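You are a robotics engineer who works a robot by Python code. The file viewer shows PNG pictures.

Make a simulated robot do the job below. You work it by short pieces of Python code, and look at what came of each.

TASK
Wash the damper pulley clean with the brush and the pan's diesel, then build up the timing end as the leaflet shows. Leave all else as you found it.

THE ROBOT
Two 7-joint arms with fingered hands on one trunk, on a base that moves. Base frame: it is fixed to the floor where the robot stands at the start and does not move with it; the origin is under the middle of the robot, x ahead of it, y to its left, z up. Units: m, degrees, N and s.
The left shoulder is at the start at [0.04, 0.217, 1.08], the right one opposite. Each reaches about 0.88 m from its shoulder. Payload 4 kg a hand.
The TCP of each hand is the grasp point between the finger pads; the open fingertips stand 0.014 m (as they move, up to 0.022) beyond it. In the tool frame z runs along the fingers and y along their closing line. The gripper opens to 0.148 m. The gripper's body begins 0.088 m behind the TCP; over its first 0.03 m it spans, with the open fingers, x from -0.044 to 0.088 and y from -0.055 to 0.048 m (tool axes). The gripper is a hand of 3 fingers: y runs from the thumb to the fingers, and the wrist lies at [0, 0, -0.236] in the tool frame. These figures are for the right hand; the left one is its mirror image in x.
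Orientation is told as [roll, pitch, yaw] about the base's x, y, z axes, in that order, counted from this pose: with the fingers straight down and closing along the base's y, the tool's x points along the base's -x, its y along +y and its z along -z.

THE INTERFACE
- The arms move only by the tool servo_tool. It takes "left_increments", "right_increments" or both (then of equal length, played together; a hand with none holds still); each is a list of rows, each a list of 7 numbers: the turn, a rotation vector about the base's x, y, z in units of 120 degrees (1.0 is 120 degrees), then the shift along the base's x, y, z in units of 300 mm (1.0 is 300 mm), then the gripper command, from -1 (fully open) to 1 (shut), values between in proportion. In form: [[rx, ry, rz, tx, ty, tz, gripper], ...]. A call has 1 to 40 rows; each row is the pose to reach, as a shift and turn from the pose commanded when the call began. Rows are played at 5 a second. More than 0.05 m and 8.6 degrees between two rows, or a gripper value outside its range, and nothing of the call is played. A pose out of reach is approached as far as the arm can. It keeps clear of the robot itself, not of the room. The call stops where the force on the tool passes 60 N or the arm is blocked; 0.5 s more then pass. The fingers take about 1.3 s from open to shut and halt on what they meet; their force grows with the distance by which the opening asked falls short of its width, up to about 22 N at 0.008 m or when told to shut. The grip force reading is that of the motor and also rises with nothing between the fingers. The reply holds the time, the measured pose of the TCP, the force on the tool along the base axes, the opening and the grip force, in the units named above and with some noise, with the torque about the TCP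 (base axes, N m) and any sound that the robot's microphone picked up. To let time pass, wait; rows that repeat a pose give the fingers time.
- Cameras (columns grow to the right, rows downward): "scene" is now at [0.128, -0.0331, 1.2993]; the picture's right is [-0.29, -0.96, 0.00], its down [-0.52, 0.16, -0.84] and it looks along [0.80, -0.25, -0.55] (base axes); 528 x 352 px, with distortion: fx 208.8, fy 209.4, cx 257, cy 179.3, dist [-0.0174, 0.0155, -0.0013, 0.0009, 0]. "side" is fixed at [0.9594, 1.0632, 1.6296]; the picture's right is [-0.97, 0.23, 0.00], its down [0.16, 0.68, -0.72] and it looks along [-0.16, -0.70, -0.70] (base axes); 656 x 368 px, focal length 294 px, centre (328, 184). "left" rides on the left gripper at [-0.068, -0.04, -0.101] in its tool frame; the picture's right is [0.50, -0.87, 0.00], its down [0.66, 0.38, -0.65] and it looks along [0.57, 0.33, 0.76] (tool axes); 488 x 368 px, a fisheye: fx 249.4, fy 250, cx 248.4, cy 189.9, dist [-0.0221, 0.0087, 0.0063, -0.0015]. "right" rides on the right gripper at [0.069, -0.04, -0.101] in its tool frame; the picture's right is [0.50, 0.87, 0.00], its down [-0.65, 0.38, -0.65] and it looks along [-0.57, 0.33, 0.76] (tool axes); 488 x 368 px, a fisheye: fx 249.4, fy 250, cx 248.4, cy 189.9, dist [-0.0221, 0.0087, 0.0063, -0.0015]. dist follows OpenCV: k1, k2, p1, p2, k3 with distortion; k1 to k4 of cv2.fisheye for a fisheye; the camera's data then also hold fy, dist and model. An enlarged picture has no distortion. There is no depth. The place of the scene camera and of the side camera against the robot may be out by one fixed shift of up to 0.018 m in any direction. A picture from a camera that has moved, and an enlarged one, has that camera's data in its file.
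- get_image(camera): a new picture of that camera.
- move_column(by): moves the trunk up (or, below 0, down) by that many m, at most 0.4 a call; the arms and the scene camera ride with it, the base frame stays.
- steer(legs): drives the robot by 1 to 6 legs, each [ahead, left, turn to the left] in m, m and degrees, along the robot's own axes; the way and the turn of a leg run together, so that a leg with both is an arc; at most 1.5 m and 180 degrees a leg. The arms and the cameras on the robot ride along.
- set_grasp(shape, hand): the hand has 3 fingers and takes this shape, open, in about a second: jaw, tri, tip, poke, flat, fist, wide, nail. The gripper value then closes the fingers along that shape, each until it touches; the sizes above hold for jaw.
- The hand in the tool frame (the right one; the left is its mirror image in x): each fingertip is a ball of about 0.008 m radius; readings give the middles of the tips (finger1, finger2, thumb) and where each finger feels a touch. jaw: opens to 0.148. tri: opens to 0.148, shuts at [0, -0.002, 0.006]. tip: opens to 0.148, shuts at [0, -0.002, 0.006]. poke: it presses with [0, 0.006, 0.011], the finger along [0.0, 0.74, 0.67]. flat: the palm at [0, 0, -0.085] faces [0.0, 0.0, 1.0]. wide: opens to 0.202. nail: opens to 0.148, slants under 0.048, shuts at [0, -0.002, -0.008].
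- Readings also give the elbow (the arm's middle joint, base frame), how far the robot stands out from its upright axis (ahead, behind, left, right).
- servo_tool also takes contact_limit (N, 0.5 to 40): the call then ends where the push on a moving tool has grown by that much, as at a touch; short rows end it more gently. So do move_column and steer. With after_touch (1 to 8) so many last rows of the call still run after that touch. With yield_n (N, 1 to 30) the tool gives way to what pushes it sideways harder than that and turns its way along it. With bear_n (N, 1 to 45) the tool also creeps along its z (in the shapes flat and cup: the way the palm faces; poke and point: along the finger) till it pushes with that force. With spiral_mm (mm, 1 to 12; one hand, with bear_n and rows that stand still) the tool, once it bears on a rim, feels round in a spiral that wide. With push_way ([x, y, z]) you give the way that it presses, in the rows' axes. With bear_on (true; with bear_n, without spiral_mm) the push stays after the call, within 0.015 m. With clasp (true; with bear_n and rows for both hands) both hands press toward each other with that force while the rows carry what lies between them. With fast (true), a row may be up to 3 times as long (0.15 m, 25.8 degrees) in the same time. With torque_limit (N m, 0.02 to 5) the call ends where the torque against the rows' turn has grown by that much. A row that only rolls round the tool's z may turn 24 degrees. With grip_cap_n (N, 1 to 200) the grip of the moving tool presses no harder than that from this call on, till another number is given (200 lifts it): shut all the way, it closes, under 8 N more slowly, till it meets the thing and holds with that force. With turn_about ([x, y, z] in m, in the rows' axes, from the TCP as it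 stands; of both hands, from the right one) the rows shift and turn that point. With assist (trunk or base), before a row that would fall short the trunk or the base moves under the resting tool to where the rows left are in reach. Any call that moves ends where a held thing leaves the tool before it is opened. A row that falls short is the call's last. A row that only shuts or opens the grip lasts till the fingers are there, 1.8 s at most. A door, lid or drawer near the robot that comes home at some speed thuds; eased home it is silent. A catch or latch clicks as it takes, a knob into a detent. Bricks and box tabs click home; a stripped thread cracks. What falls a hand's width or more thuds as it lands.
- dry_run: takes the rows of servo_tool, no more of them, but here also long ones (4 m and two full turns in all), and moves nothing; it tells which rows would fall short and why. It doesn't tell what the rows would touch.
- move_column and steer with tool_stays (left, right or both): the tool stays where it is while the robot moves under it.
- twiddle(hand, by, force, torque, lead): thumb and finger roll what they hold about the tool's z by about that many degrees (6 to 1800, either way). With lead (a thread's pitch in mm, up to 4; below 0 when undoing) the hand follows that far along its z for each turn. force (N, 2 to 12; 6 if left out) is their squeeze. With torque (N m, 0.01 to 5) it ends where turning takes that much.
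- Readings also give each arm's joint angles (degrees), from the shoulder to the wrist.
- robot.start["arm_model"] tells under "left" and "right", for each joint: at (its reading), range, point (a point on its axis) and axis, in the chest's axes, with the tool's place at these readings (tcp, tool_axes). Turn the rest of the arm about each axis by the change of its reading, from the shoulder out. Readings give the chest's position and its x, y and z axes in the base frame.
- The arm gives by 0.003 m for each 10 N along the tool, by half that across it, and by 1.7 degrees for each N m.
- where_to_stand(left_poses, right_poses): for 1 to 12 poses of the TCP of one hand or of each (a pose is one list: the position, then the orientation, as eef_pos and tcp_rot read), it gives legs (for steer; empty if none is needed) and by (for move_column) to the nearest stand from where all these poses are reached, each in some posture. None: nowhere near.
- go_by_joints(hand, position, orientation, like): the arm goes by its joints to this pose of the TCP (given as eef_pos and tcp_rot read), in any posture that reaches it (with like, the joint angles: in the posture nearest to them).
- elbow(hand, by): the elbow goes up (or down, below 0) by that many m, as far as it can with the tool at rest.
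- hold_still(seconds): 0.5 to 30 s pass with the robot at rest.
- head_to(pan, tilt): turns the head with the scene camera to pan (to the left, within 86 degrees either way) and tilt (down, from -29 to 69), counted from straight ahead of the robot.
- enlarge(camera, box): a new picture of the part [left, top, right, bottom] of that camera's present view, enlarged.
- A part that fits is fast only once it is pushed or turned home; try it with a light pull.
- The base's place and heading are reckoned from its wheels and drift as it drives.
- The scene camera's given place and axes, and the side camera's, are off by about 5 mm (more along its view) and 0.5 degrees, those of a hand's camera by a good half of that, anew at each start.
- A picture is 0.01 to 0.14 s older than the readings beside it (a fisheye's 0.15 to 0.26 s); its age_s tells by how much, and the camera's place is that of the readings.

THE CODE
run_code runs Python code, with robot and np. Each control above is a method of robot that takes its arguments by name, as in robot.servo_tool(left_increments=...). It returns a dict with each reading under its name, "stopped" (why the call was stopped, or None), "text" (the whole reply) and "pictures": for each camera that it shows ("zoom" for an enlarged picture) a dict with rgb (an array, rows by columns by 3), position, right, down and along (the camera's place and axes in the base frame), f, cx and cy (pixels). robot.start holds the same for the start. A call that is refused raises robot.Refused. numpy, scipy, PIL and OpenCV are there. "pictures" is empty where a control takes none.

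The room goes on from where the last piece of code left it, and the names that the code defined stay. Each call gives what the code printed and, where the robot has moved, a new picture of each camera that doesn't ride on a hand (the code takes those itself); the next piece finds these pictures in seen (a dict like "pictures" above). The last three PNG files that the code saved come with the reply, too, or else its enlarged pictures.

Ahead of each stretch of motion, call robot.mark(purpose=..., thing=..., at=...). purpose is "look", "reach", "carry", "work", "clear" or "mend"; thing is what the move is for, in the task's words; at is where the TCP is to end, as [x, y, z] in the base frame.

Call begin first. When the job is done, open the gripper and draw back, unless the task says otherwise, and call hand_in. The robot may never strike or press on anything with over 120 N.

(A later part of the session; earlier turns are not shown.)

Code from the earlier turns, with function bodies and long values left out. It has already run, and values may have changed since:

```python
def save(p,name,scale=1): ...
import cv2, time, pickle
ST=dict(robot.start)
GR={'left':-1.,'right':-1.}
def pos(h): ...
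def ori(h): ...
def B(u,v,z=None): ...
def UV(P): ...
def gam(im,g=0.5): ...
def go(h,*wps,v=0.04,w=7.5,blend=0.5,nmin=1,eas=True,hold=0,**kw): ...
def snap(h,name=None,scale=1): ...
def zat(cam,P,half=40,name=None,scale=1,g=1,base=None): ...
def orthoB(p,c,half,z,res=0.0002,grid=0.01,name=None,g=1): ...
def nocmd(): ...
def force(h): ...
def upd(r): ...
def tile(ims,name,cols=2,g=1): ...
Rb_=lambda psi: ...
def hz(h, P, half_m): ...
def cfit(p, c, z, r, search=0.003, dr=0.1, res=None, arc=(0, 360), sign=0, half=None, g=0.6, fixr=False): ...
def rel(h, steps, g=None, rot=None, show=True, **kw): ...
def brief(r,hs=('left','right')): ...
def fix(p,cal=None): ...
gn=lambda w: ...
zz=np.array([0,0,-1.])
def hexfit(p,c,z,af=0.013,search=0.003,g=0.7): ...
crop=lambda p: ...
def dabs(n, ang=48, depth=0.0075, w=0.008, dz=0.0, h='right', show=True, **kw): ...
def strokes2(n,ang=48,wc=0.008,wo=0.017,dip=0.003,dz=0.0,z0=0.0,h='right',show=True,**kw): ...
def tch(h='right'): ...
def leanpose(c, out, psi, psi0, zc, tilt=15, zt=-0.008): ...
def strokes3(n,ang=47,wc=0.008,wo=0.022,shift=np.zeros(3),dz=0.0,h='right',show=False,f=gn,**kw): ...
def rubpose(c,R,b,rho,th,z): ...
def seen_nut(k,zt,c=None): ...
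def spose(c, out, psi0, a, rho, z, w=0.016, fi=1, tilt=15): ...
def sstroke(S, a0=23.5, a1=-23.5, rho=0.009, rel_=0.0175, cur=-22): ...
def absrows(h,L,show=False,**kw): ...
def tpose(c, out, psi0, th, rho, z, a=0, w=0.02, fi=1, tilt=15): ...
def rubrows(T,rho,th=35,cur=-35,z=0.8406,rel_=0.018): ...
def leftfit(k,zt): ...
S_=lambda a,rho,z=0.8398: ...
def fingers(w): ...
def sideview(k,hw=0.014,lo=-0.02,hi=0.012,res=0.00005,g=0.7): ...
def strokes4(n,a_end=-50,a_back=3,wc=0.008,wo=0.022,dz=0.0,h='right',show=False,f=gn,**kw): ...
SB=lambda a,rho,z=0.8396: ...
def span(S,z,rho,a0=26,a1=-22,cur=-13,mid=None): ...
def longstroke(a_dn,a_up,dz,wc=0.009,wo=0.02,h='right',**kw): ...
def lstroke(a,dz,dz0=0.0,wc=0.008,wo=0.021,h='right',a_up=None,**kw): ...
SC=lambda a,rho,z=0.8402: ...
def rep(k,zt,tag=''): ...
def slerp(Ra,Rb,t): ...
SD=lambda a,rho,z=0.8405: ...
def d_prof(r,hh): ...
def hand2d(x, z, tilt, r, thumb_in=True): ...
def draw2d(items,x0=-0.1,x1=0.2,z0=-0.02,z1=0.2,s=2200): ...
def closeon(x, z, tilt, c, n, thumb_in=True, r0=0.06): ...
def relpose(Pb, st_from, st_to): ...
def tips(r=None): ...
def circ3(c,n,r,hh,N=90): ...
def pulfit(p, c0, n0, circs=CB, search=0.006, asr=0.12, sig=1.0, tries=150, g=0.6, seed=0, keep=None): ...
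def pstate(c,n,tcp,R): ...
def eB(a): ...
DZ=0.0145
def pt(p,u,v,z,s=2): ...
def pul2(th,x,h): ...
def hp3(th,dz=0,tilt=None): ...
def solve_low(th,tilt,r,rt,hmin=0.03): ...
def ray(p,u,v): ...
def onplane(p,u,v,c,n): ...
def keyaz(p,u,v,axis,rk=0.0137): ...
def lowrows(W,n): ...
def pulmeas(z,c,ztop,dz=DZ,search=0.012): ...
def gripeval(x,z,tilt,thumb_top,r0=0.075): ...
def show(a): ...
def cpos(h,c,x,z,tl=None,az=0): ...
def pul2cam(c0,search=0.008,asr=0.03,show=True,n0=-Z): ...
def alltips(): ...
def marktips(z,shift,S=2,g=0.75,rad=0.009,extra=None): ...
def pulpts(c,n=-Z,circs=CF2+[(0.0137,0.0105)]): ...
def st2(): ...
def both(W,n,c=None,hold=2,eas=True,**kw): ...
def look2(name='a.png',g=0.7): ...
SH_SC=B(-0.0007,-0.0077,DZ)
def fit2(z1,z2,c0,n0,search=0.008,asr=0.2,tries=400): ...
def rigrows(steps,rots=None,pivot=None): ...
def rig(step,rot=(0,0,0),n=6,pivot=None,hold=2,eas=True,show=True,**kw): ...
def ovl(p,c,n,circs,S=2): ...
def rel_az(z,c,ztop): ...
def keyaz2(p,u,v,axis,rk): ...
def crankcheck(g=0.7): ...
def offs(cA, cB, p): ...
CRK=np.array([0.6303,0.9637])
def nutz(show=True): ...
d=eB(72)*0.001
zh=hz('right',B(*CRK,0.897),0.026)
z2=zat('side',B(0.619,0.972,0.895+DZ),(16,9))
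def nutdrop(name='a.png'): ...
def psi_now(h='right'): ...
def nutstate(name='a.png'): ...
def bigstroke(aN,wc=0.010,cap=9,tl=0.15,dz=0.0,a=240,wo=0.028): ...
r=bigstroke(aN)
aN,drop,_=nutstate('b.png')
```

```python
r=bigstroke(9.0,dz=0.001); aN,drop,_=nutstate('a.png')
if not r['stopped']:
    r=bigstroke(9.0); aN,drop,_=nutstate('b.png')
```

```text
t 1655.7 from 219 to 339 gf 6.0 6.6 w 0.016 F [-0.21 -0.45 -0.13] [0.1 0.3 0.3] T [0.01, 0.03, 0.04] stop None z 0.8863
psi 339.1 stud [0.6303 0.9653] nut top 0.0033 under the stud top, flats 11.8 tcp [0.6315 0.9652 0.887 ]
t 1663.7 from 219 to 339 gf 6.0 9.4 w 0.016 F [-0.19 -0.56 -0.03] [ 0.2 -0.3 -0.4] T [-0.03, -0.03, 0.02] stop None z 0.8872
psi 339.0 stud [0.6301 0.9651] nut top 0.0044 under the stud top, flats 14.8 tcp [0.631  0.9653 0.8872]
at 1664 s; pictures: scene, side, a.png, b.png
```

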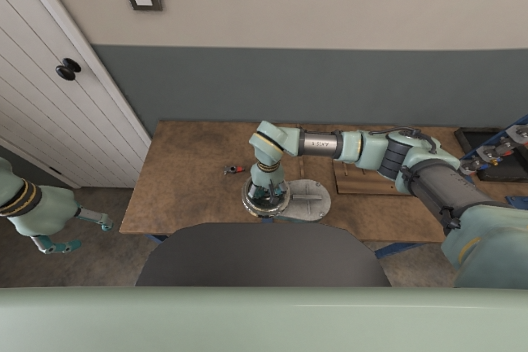

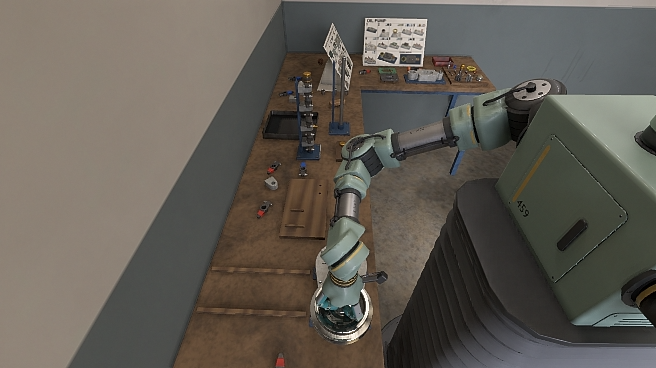

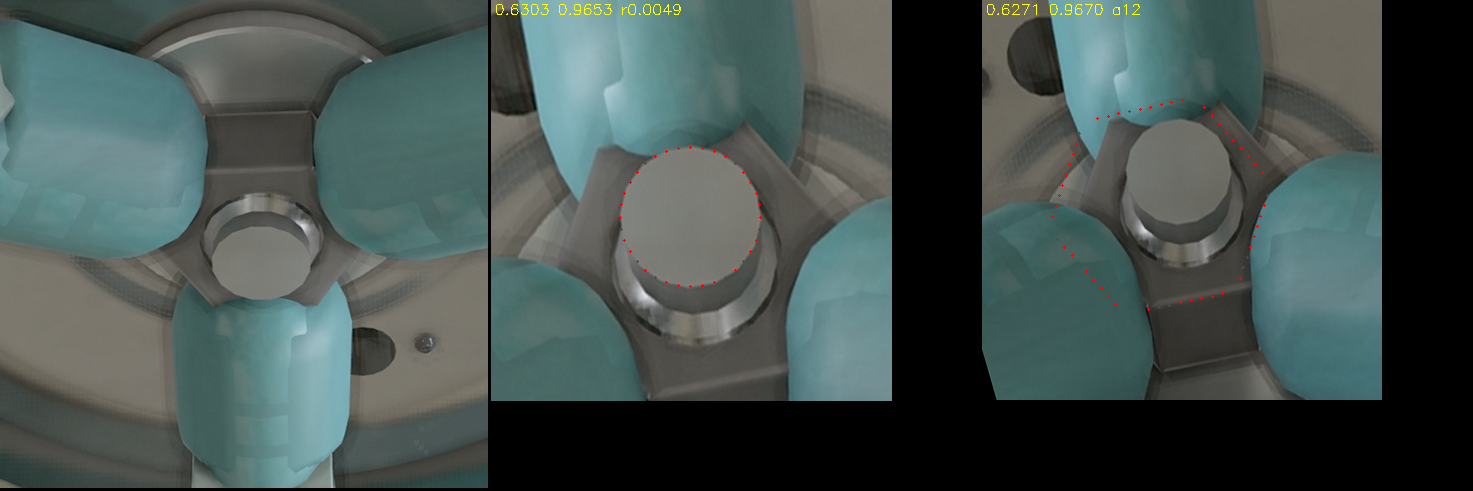

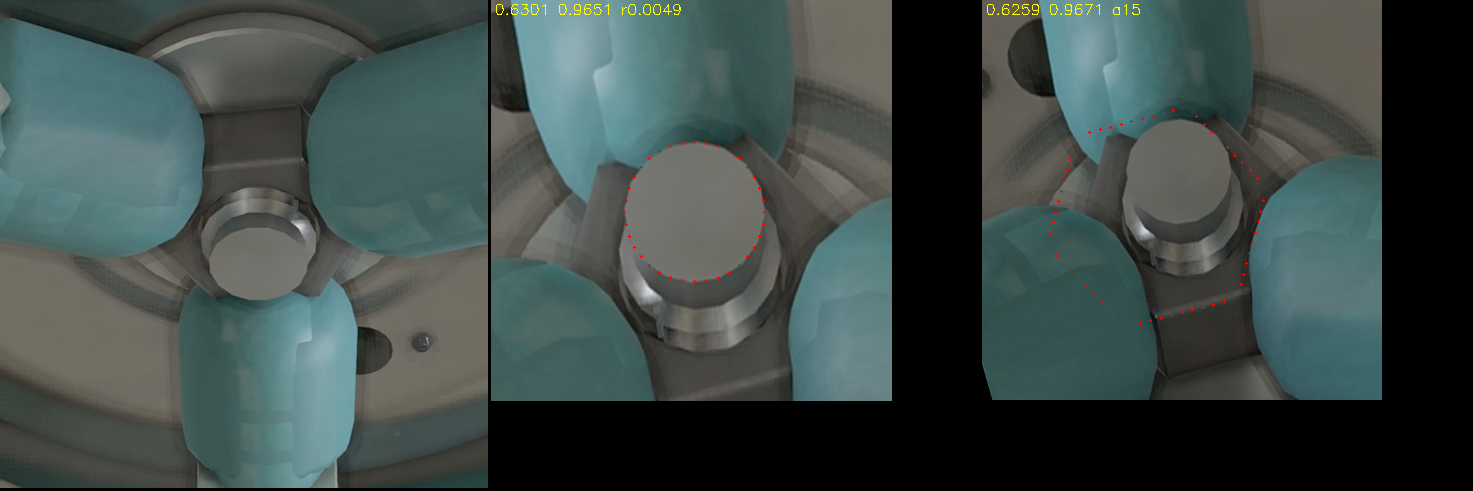

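```python
def regrip(aN,near,wc=0.0,cap=200,dz=0.0,wo=0.028,off=0):
    ps=psi_now(); ps=ps-360 if ps>300 else ps
    tgt=min(((aN+30)%60+60*k for k in range(-1,6)),key=lambda x:abs(x-near))+off; up=tgt-ps
    m=max(1,int(np.ceil(abs(up)/23.5)))
    seq=[(0,wo)]+[(up*(j+1)/m,wo) for j in range(m)]+[(up,wo),(up,wc),(up,wc)]
    r=rel('right',[zz*dz]*len(seq),g=[gn(s[1]) for s in seq],rot=[[0,0,s[0]] for s in seq],show=False,grip_cap_n=cap); tch(); return r
def turncw(a,step=6,tl=0.4,hold=3):
    k=int(np.ceil(a/step))
    r=rel('right',[zz*0]*(k+hold),rot=[[0,0,-a*min(1,(j+1)/k)] for j in range(k+hold)],show=False,torque_limit=tl)
    print('t %.1f psi %.1f'%(ST['t'],psi_now()),'stop',r['stopped']); tch(); print([l for l in r['text'].split('\n') if ':' not in l or 'sound' in l]); return r
regrip(15,165,wc=0.006)
r=turncw(36); 
def nutpic(name='a.png'):
    zh=hz('right',B(*CRK,0.897),0.02); q=fix(zh); T_=UV(q['tcp']); im=orthoB(q,T_[:2],0.016,0.8975,res=0.00005,grid=None,g=0.55); tile([gam(zh['rgb'],0.6),im],name); return q
q=nutpic()
```

```text
z 0.8869 w 0.0176 gf 21.9 F [-1.5, -1.7, 1.0] T [0.01, -0.01, 0.07] tips [[0.0132, 0.0071, -0.0106], [-0.0129, 0.0062, -0.0094], [0.0, -0.0144, -0.0101]] touch [[0.0078, 0.0067, -0.0044], [-0.0089, 0.0037, -0.004], [0.0016, -0.0089, -0.0047]]
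t 1670.4 psi 129.4 stop None
   z 0.8872 w 0.0171 gf 22.3 F [-2.1, 0.3, 0.6] T [-0.07, 0.04, 0.17] tips [[0.0138, 0.0068, -0.0106], [-0.0128, 0.0082, -0.0088], [0.0, -0.0144, -0.0101]] touch [[0.0083, 0.0084, -0.0045], [-0.0101, 0.0016, -0.0036], [0.0028, -0.0094, -0.0033]]
[]
at 1670 s; pictures: scene, side, a.png
```

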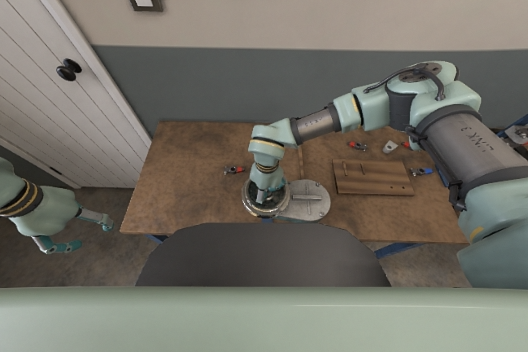

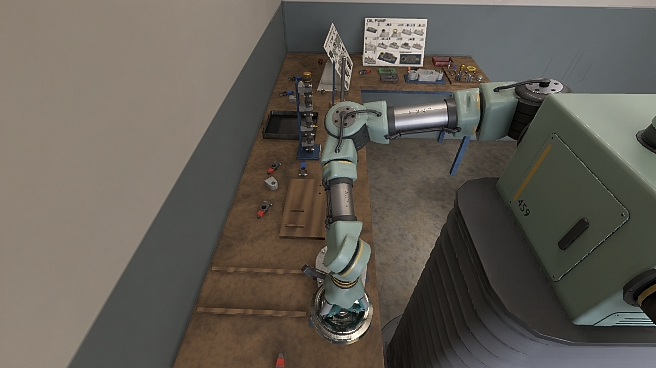

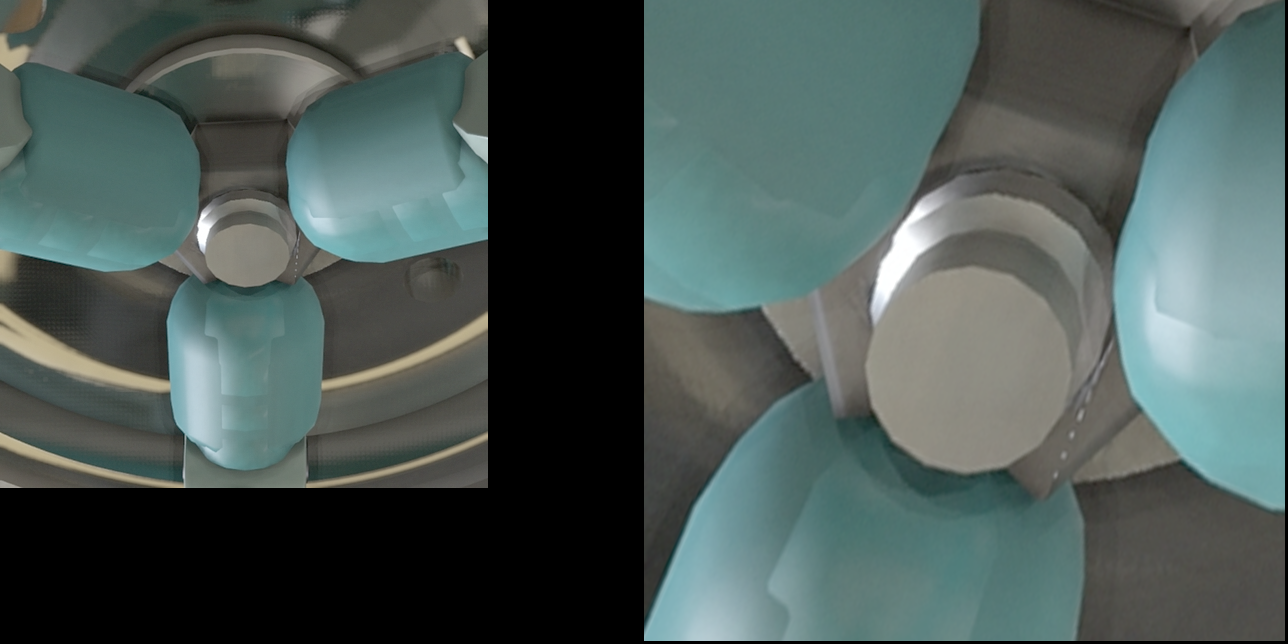

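```python
r=turncw(24,step=4,tl=0.2); q=nutpic()
r_=upd(robot.get_image(camera='right')); print(ST['right_ft_torque'])
```

```text
t 1672.9 psi 105.4 stop None
   z 0.8882 w 0.0172 gf 21.8 F [0.7, 1.6, 0.7] T [-0.02, -0.04, 0.33] tips [[0.0157, 0.0074, -0.0089], [-0.0123, 0.0093, -0.009], [0.0, -0.0144, -0.0101]] touch [[0.0073, 0.0075, -0.0029], [-0.0104, 0.0027, -0.0033], [0.0043, -0.01, -0.0036]]
[]
[-0.02, -0.04, 0.33]
at 1673 s; pictures: scene, side, a.png
```

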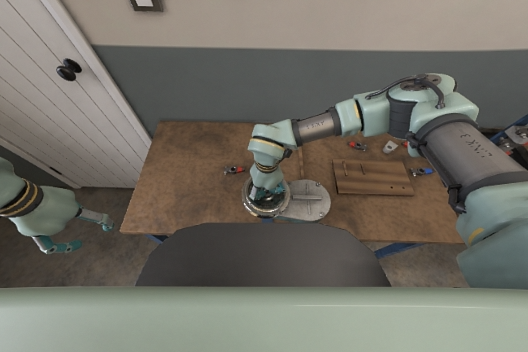

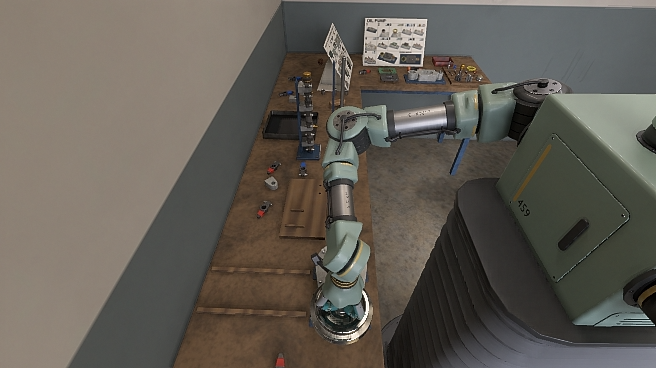

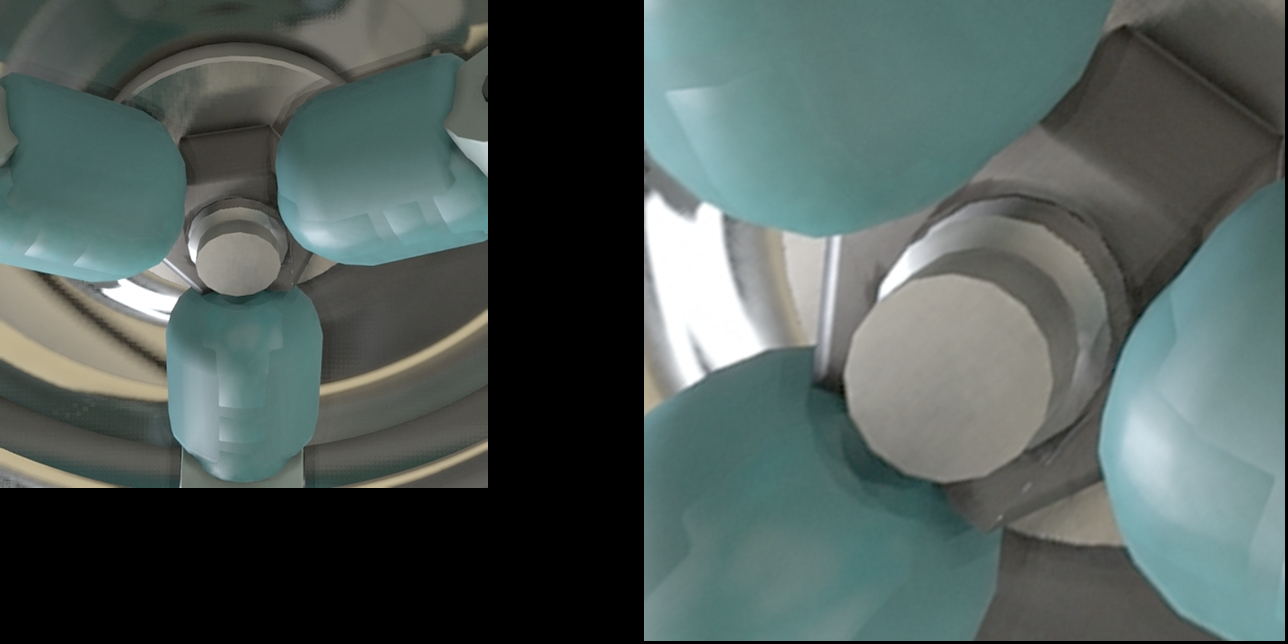

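```python
r=turncw(12,step=3,tl=0.11); q=nutpic()
```

```text
t 1674.9 psi 93.4 stop None
   z 0.8882 w 0.0172 gf 22.3 F [1.2, -1.1, 1.6] T [-0.02, -0.04, 0.33] tips [[0.0145, 0.0073, -0.0096], [-0.0134, 0.0083, -0.0085], [-0.0004, -0.0149, -0.0096]] touch [[0.0068, 0.0076, -0.0033], [-0.0096, 0.0027, -0.0031], [0.0043, -0.0098, -0.0033]]
[]
at 1675 s; pictures: scene, side, a.png
```

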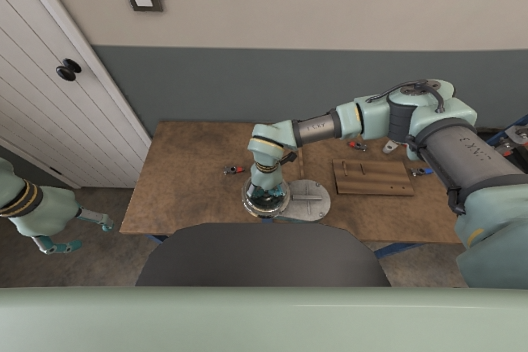

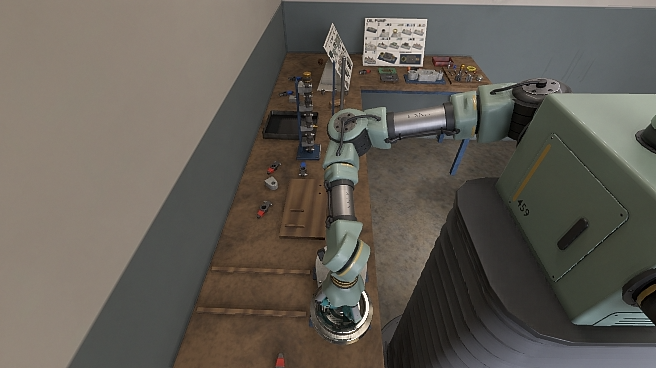

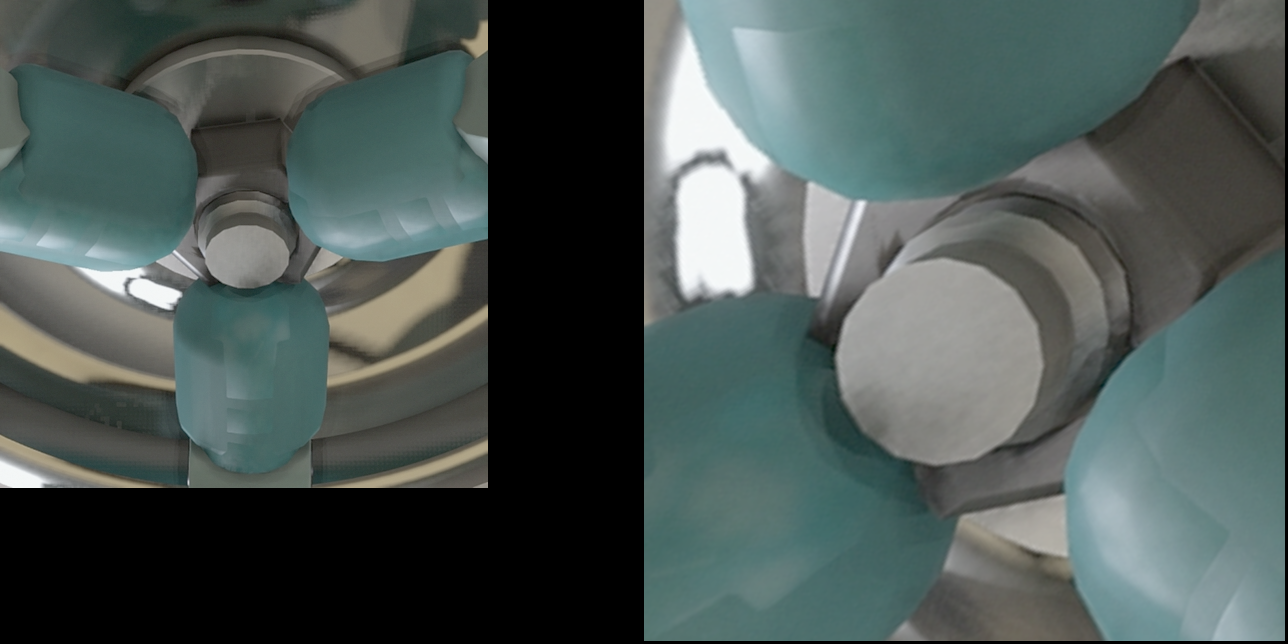

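```python
zh=hz('right',B(*CRK,0.885),0.07); q=fix(zh); T_=UV(q['tcp'])
im1=orthoB(q,T_[:2],0.075,0.881,res=0.0002,grid=None,g=0.6)
zs=zat('scene',B(*CRK,0.885)+SH_SC,(36,24)); im2=orthoB(zs,(0.6305,0.957),0.075,0.881+DZ,res=0.0002,grid=None,g=0.6)
z2=zat('side',B(0.619,0.972,0.885+DZ),(48,27)); im3=orthoB(z2,(0.619,0.972),0.075,0.881+DZ,res=0.0002,grid=None,g=0.6)
tile([im1,im2,im3],'a.png',cols=3); print(r['text'].split('\n')[-3:])
```

```text
['chest axes: [[0.9622, -0.2723, -0.0036], [0.2723, 0.9622, -0.0017], [0.004, 0.0007, 1.0]]', 'head pan, tilt: [0.0, 60.0]', 'stops so far: 3, the hardest at 73 N']
at 1675 s; pictures: none, as the robot has not moved
```

View /workdir/runs/start0/a.png

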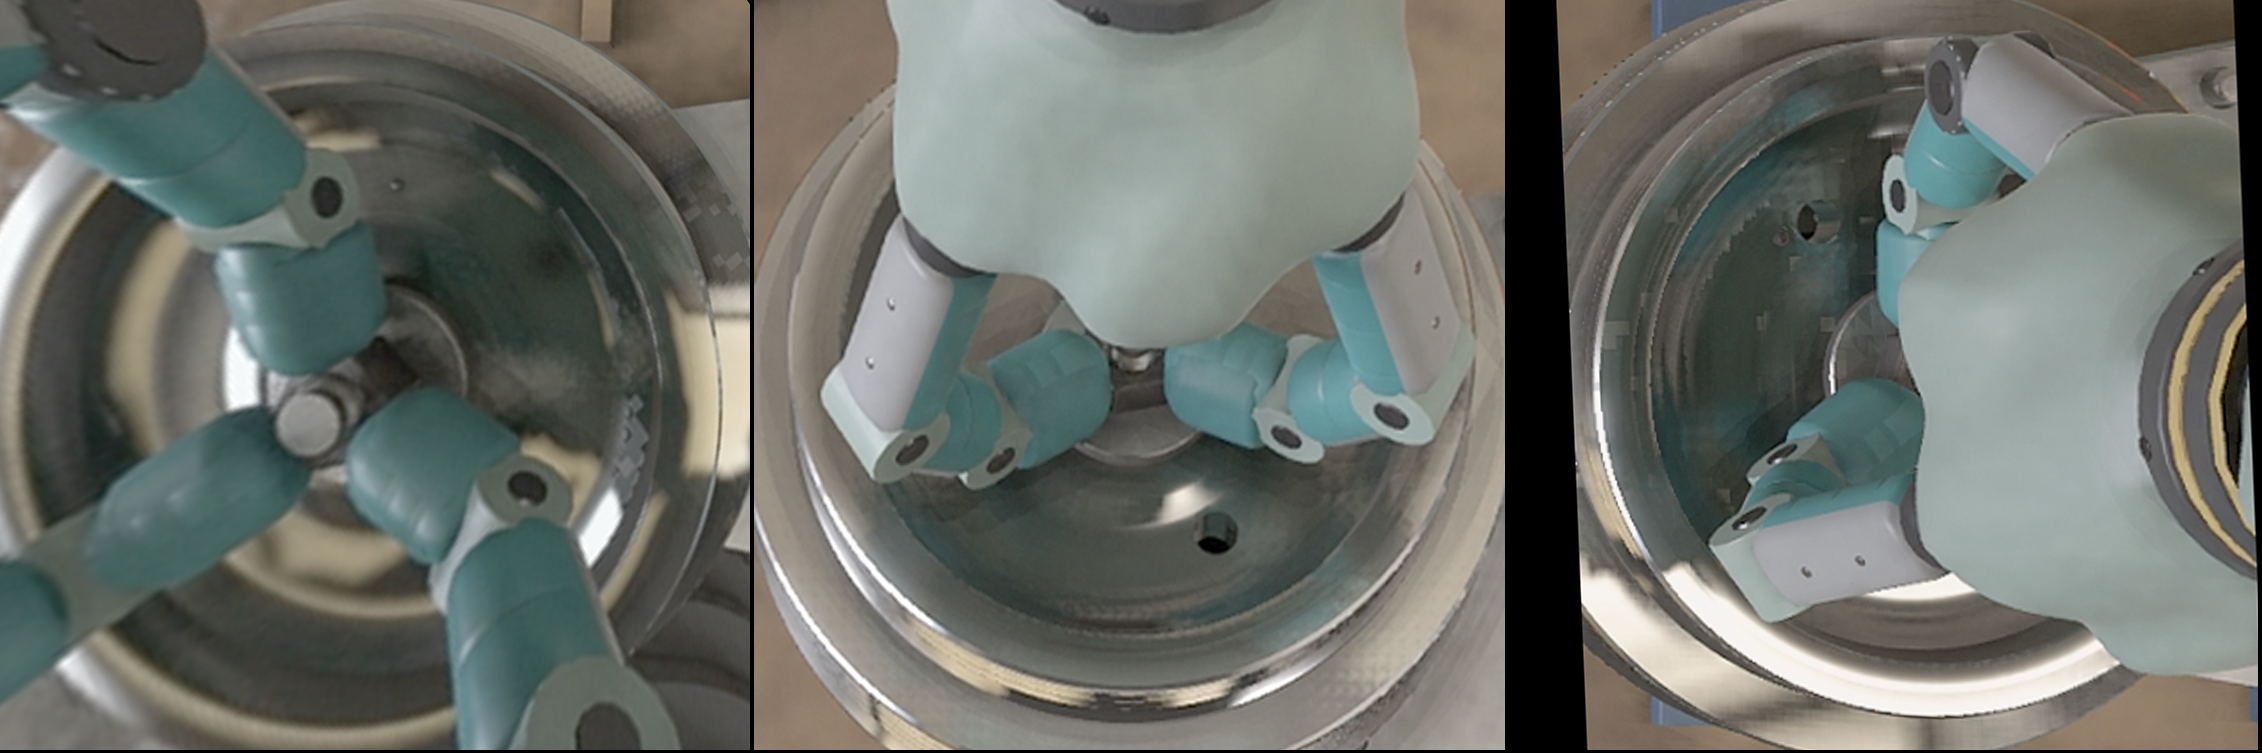

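```python
print([l for l in r['text'].split('\n') if 'right_ft' in l or 'mean' in l])
r=upd(robot.hold_still(seconds=0.5)); print([l for l in r['text'].split('\n') if 'right_ft' in l or 'mean' in l])
```

```text
['left_mean force: [0.31, 0.29, 0.05]', 'right_ft_force: [1.2, -1.1, 1.6]', 'right_mean force: [1.78, -0.32, 0.87]', 'right_ft_torque: [-0.02, -0.04, 0.33]']
['left_mean force: [-0.03, 0.17, 0.28]', 'right_ft_force: [0.2, -1.0, 0.6]', 'right_mean force: [0.58, -0.79, 0.53]', 'right_ft_torque: [0.01, -0.01, 0.31]']
at 1675 s; pictures: scene, side
```

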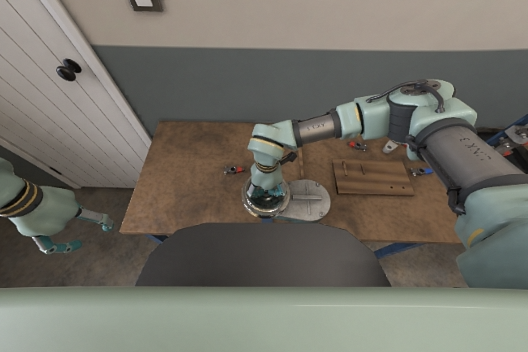

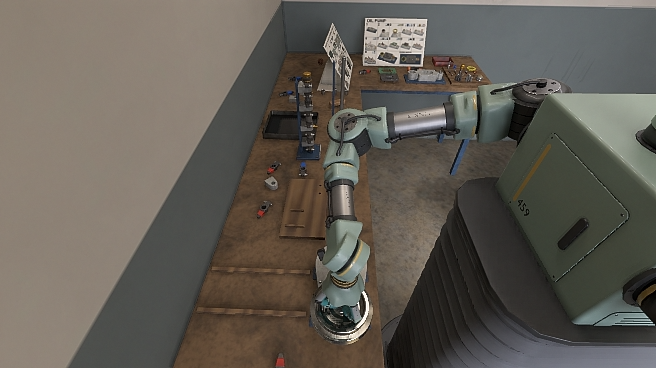

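```python
nocmd()
back=B(0.50,0.62,1.03)
robot.mark(purpose='clear',thing='big nut',at=[float(x) for x in back])
r=rel('right',[zz*0,zz*0,-zz*0.006,-zz*0.018],g=[gn(0.03)]*4,rot=[[0,0,3],[0,0,4],[0,0,4],[0,0,4]],show=False,grip_cap_n=200)
r=go('right',(B(*CRK,0.945),Rb_(92),gn(0.04)),(B(0.59,0.83,1.0),Rb_(70),gn(0.07)),(back,Rb_(45),gn(0.10)),v=0.04,hold=1)
zs=zat('scene',B(0.63,0.90,0.86)+SH_SC,(66,44)); save(gam(zs['rgb'],0.8),'a.png',2)
zn=zat('scene',B(*CRK,0.89)+SH_SC,(10,7)); z2=zat('side',B(0.619,0.972,0.89+DZ),(16,9)); tile([cv2.resize(gam(zn['rgb'],0.7),None,fx=1.6,fy=1.6),cv2.resize(gam(z2['rgb'],0.8),None,fx=1.5,fy=1.5)],'b.png')
```

```text
t=1680.0 stop=None
 right uvz=[0.501  0.6213 1.0294] rot=[-0.1, -0.1, 29.6] F=[0.0, -0.2, -0.5] T=[0.02, 0.02, 0.0] w=0.1027 gf=0.0 el=[0.32 0.41 1.31]
at 1680 s; pictures: scene, side, a.png, b.png
```

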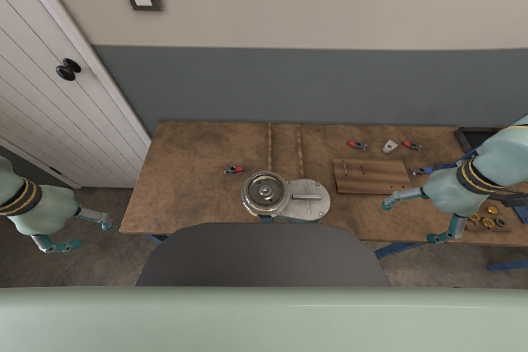

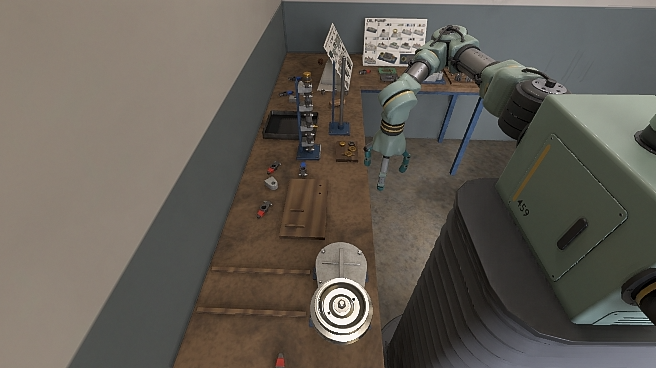

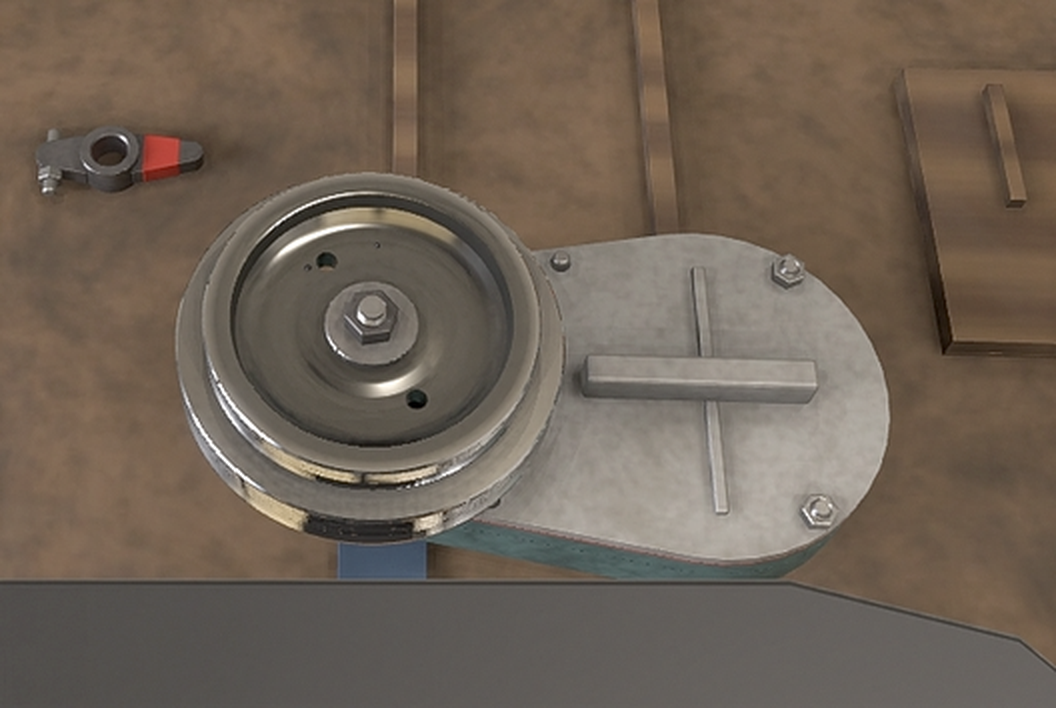

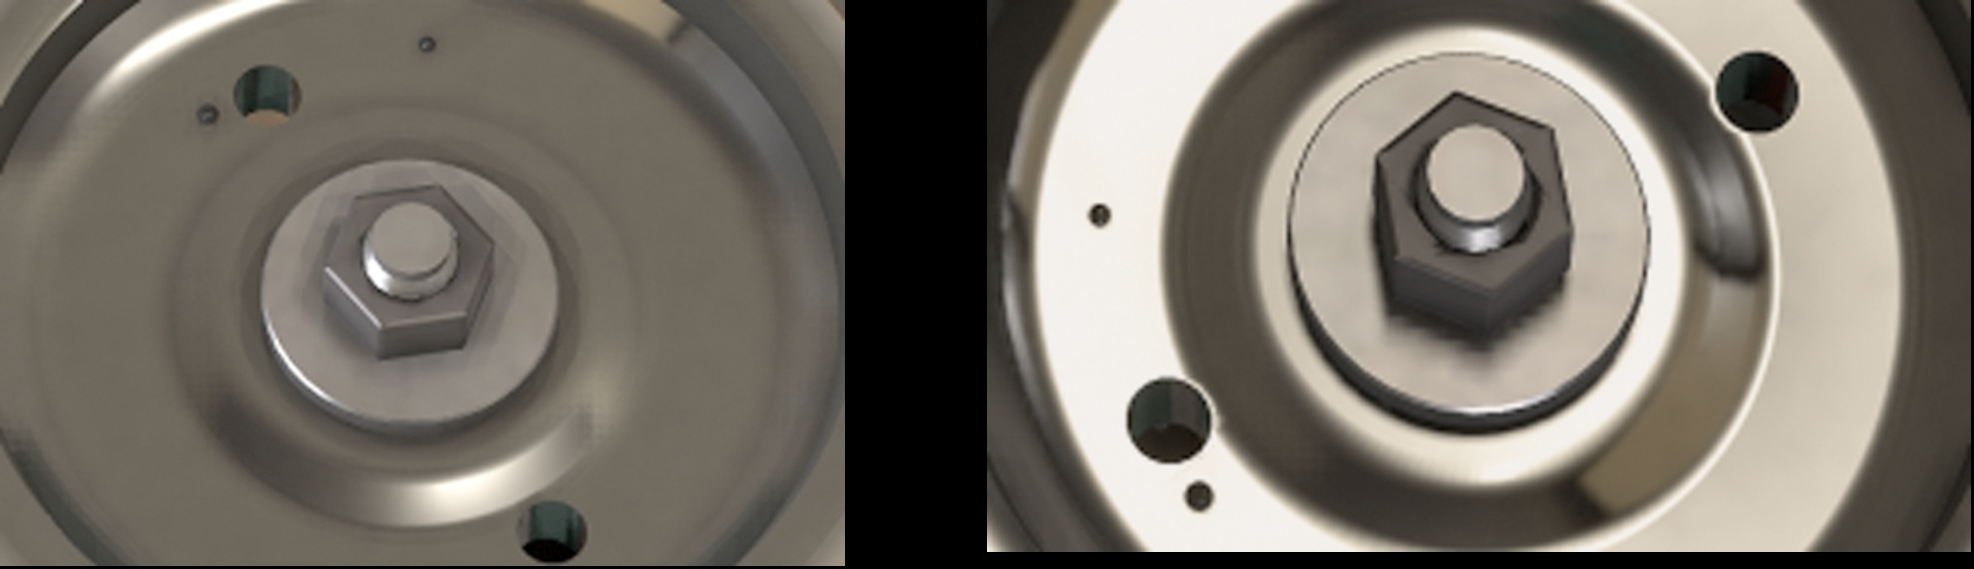

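```python
p0=robot.start['pictures']['side']; p1=snap('side')
A=cv2.resize(p0['rgb'][0:368,200:520],None,fx=3,fy=3,interpolation=cv2.INTER_CUBIC); B_=cv2.resize(p1['rgb'][0:368,200:520],None,fx=3,fy=3,interpolation=cv2.INTER_CUBIC)
save(gam(np.concatenate([A,B_],1),0.8),'a.png')
zr=zat('scene',B(0.555,0.964,0.86)+SH_SC,(18,12)); save(gam(zr['rgb'],0.6),'b.png',2)
pl_=snap('left'); pr_=snap('right'); zL=zat('right',B(*CRK,0.87),40,base=pr_); save(gam(zL['rgb'],0.7),'c.png',1.5)
```

```text
at 1680 s; pictures: a.png, b.png, c.png
```

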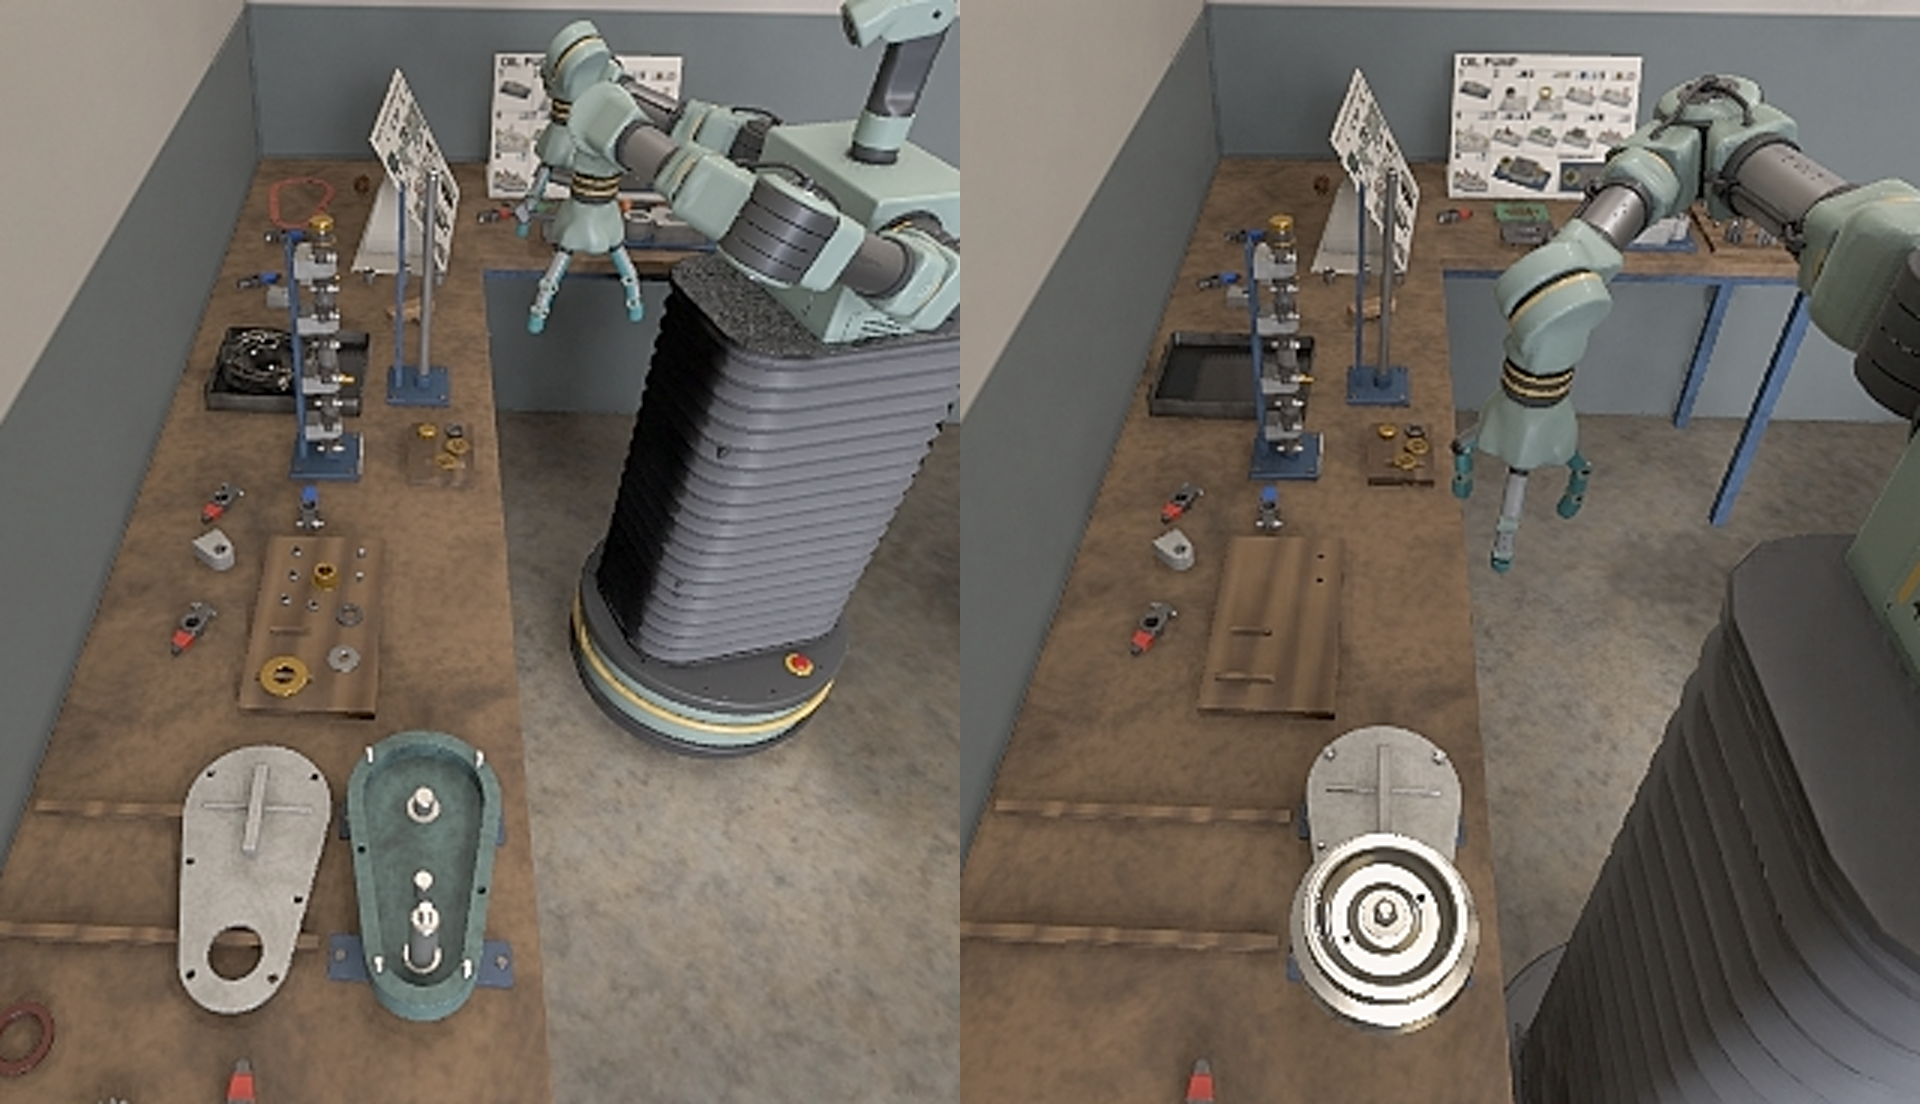

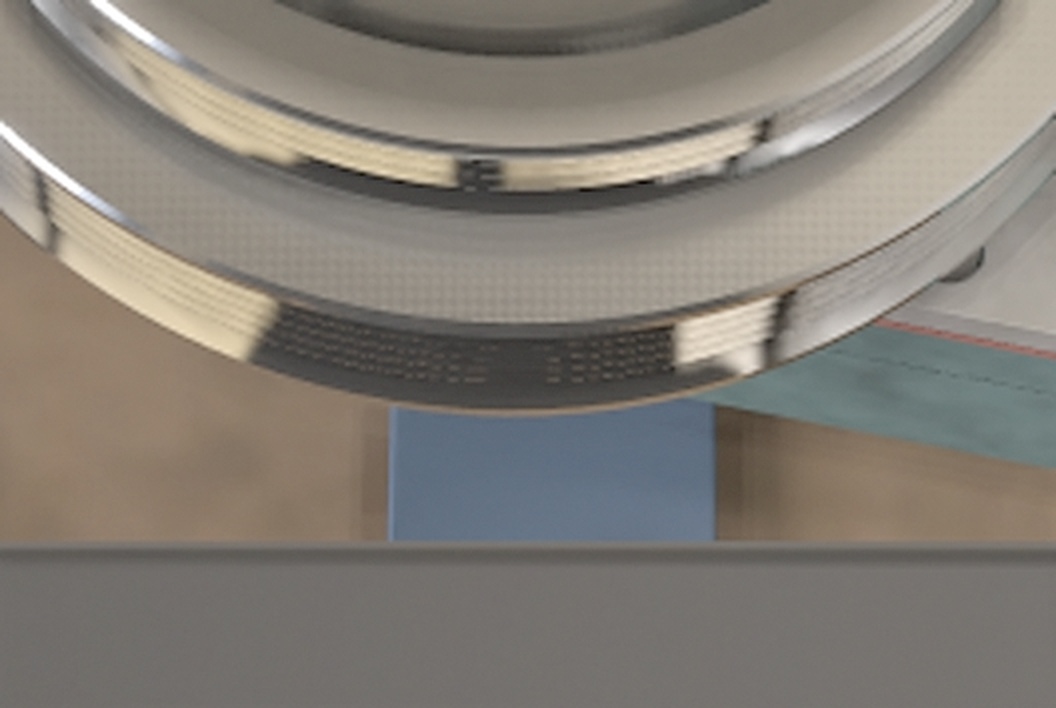

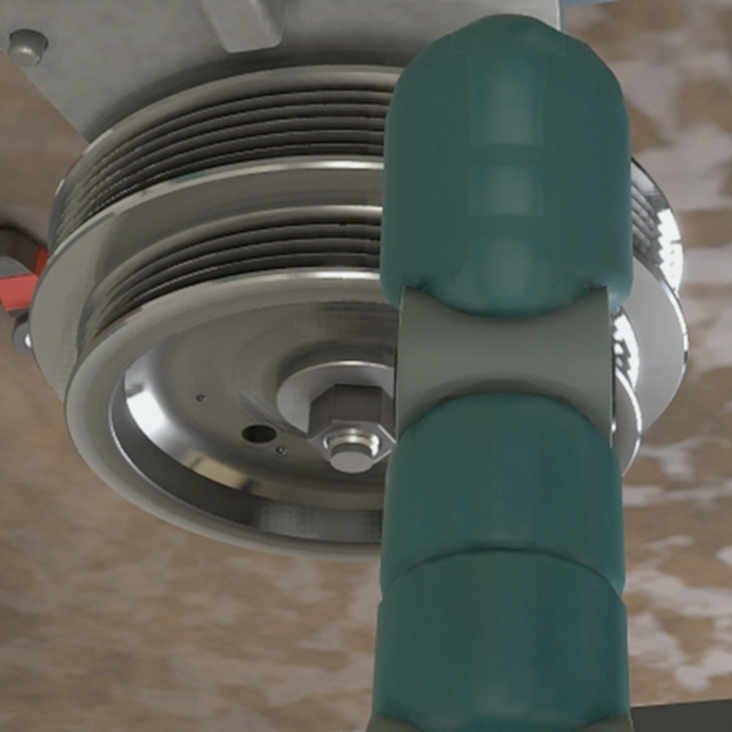

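Request:
hand_in()

```text
Handed in.
```

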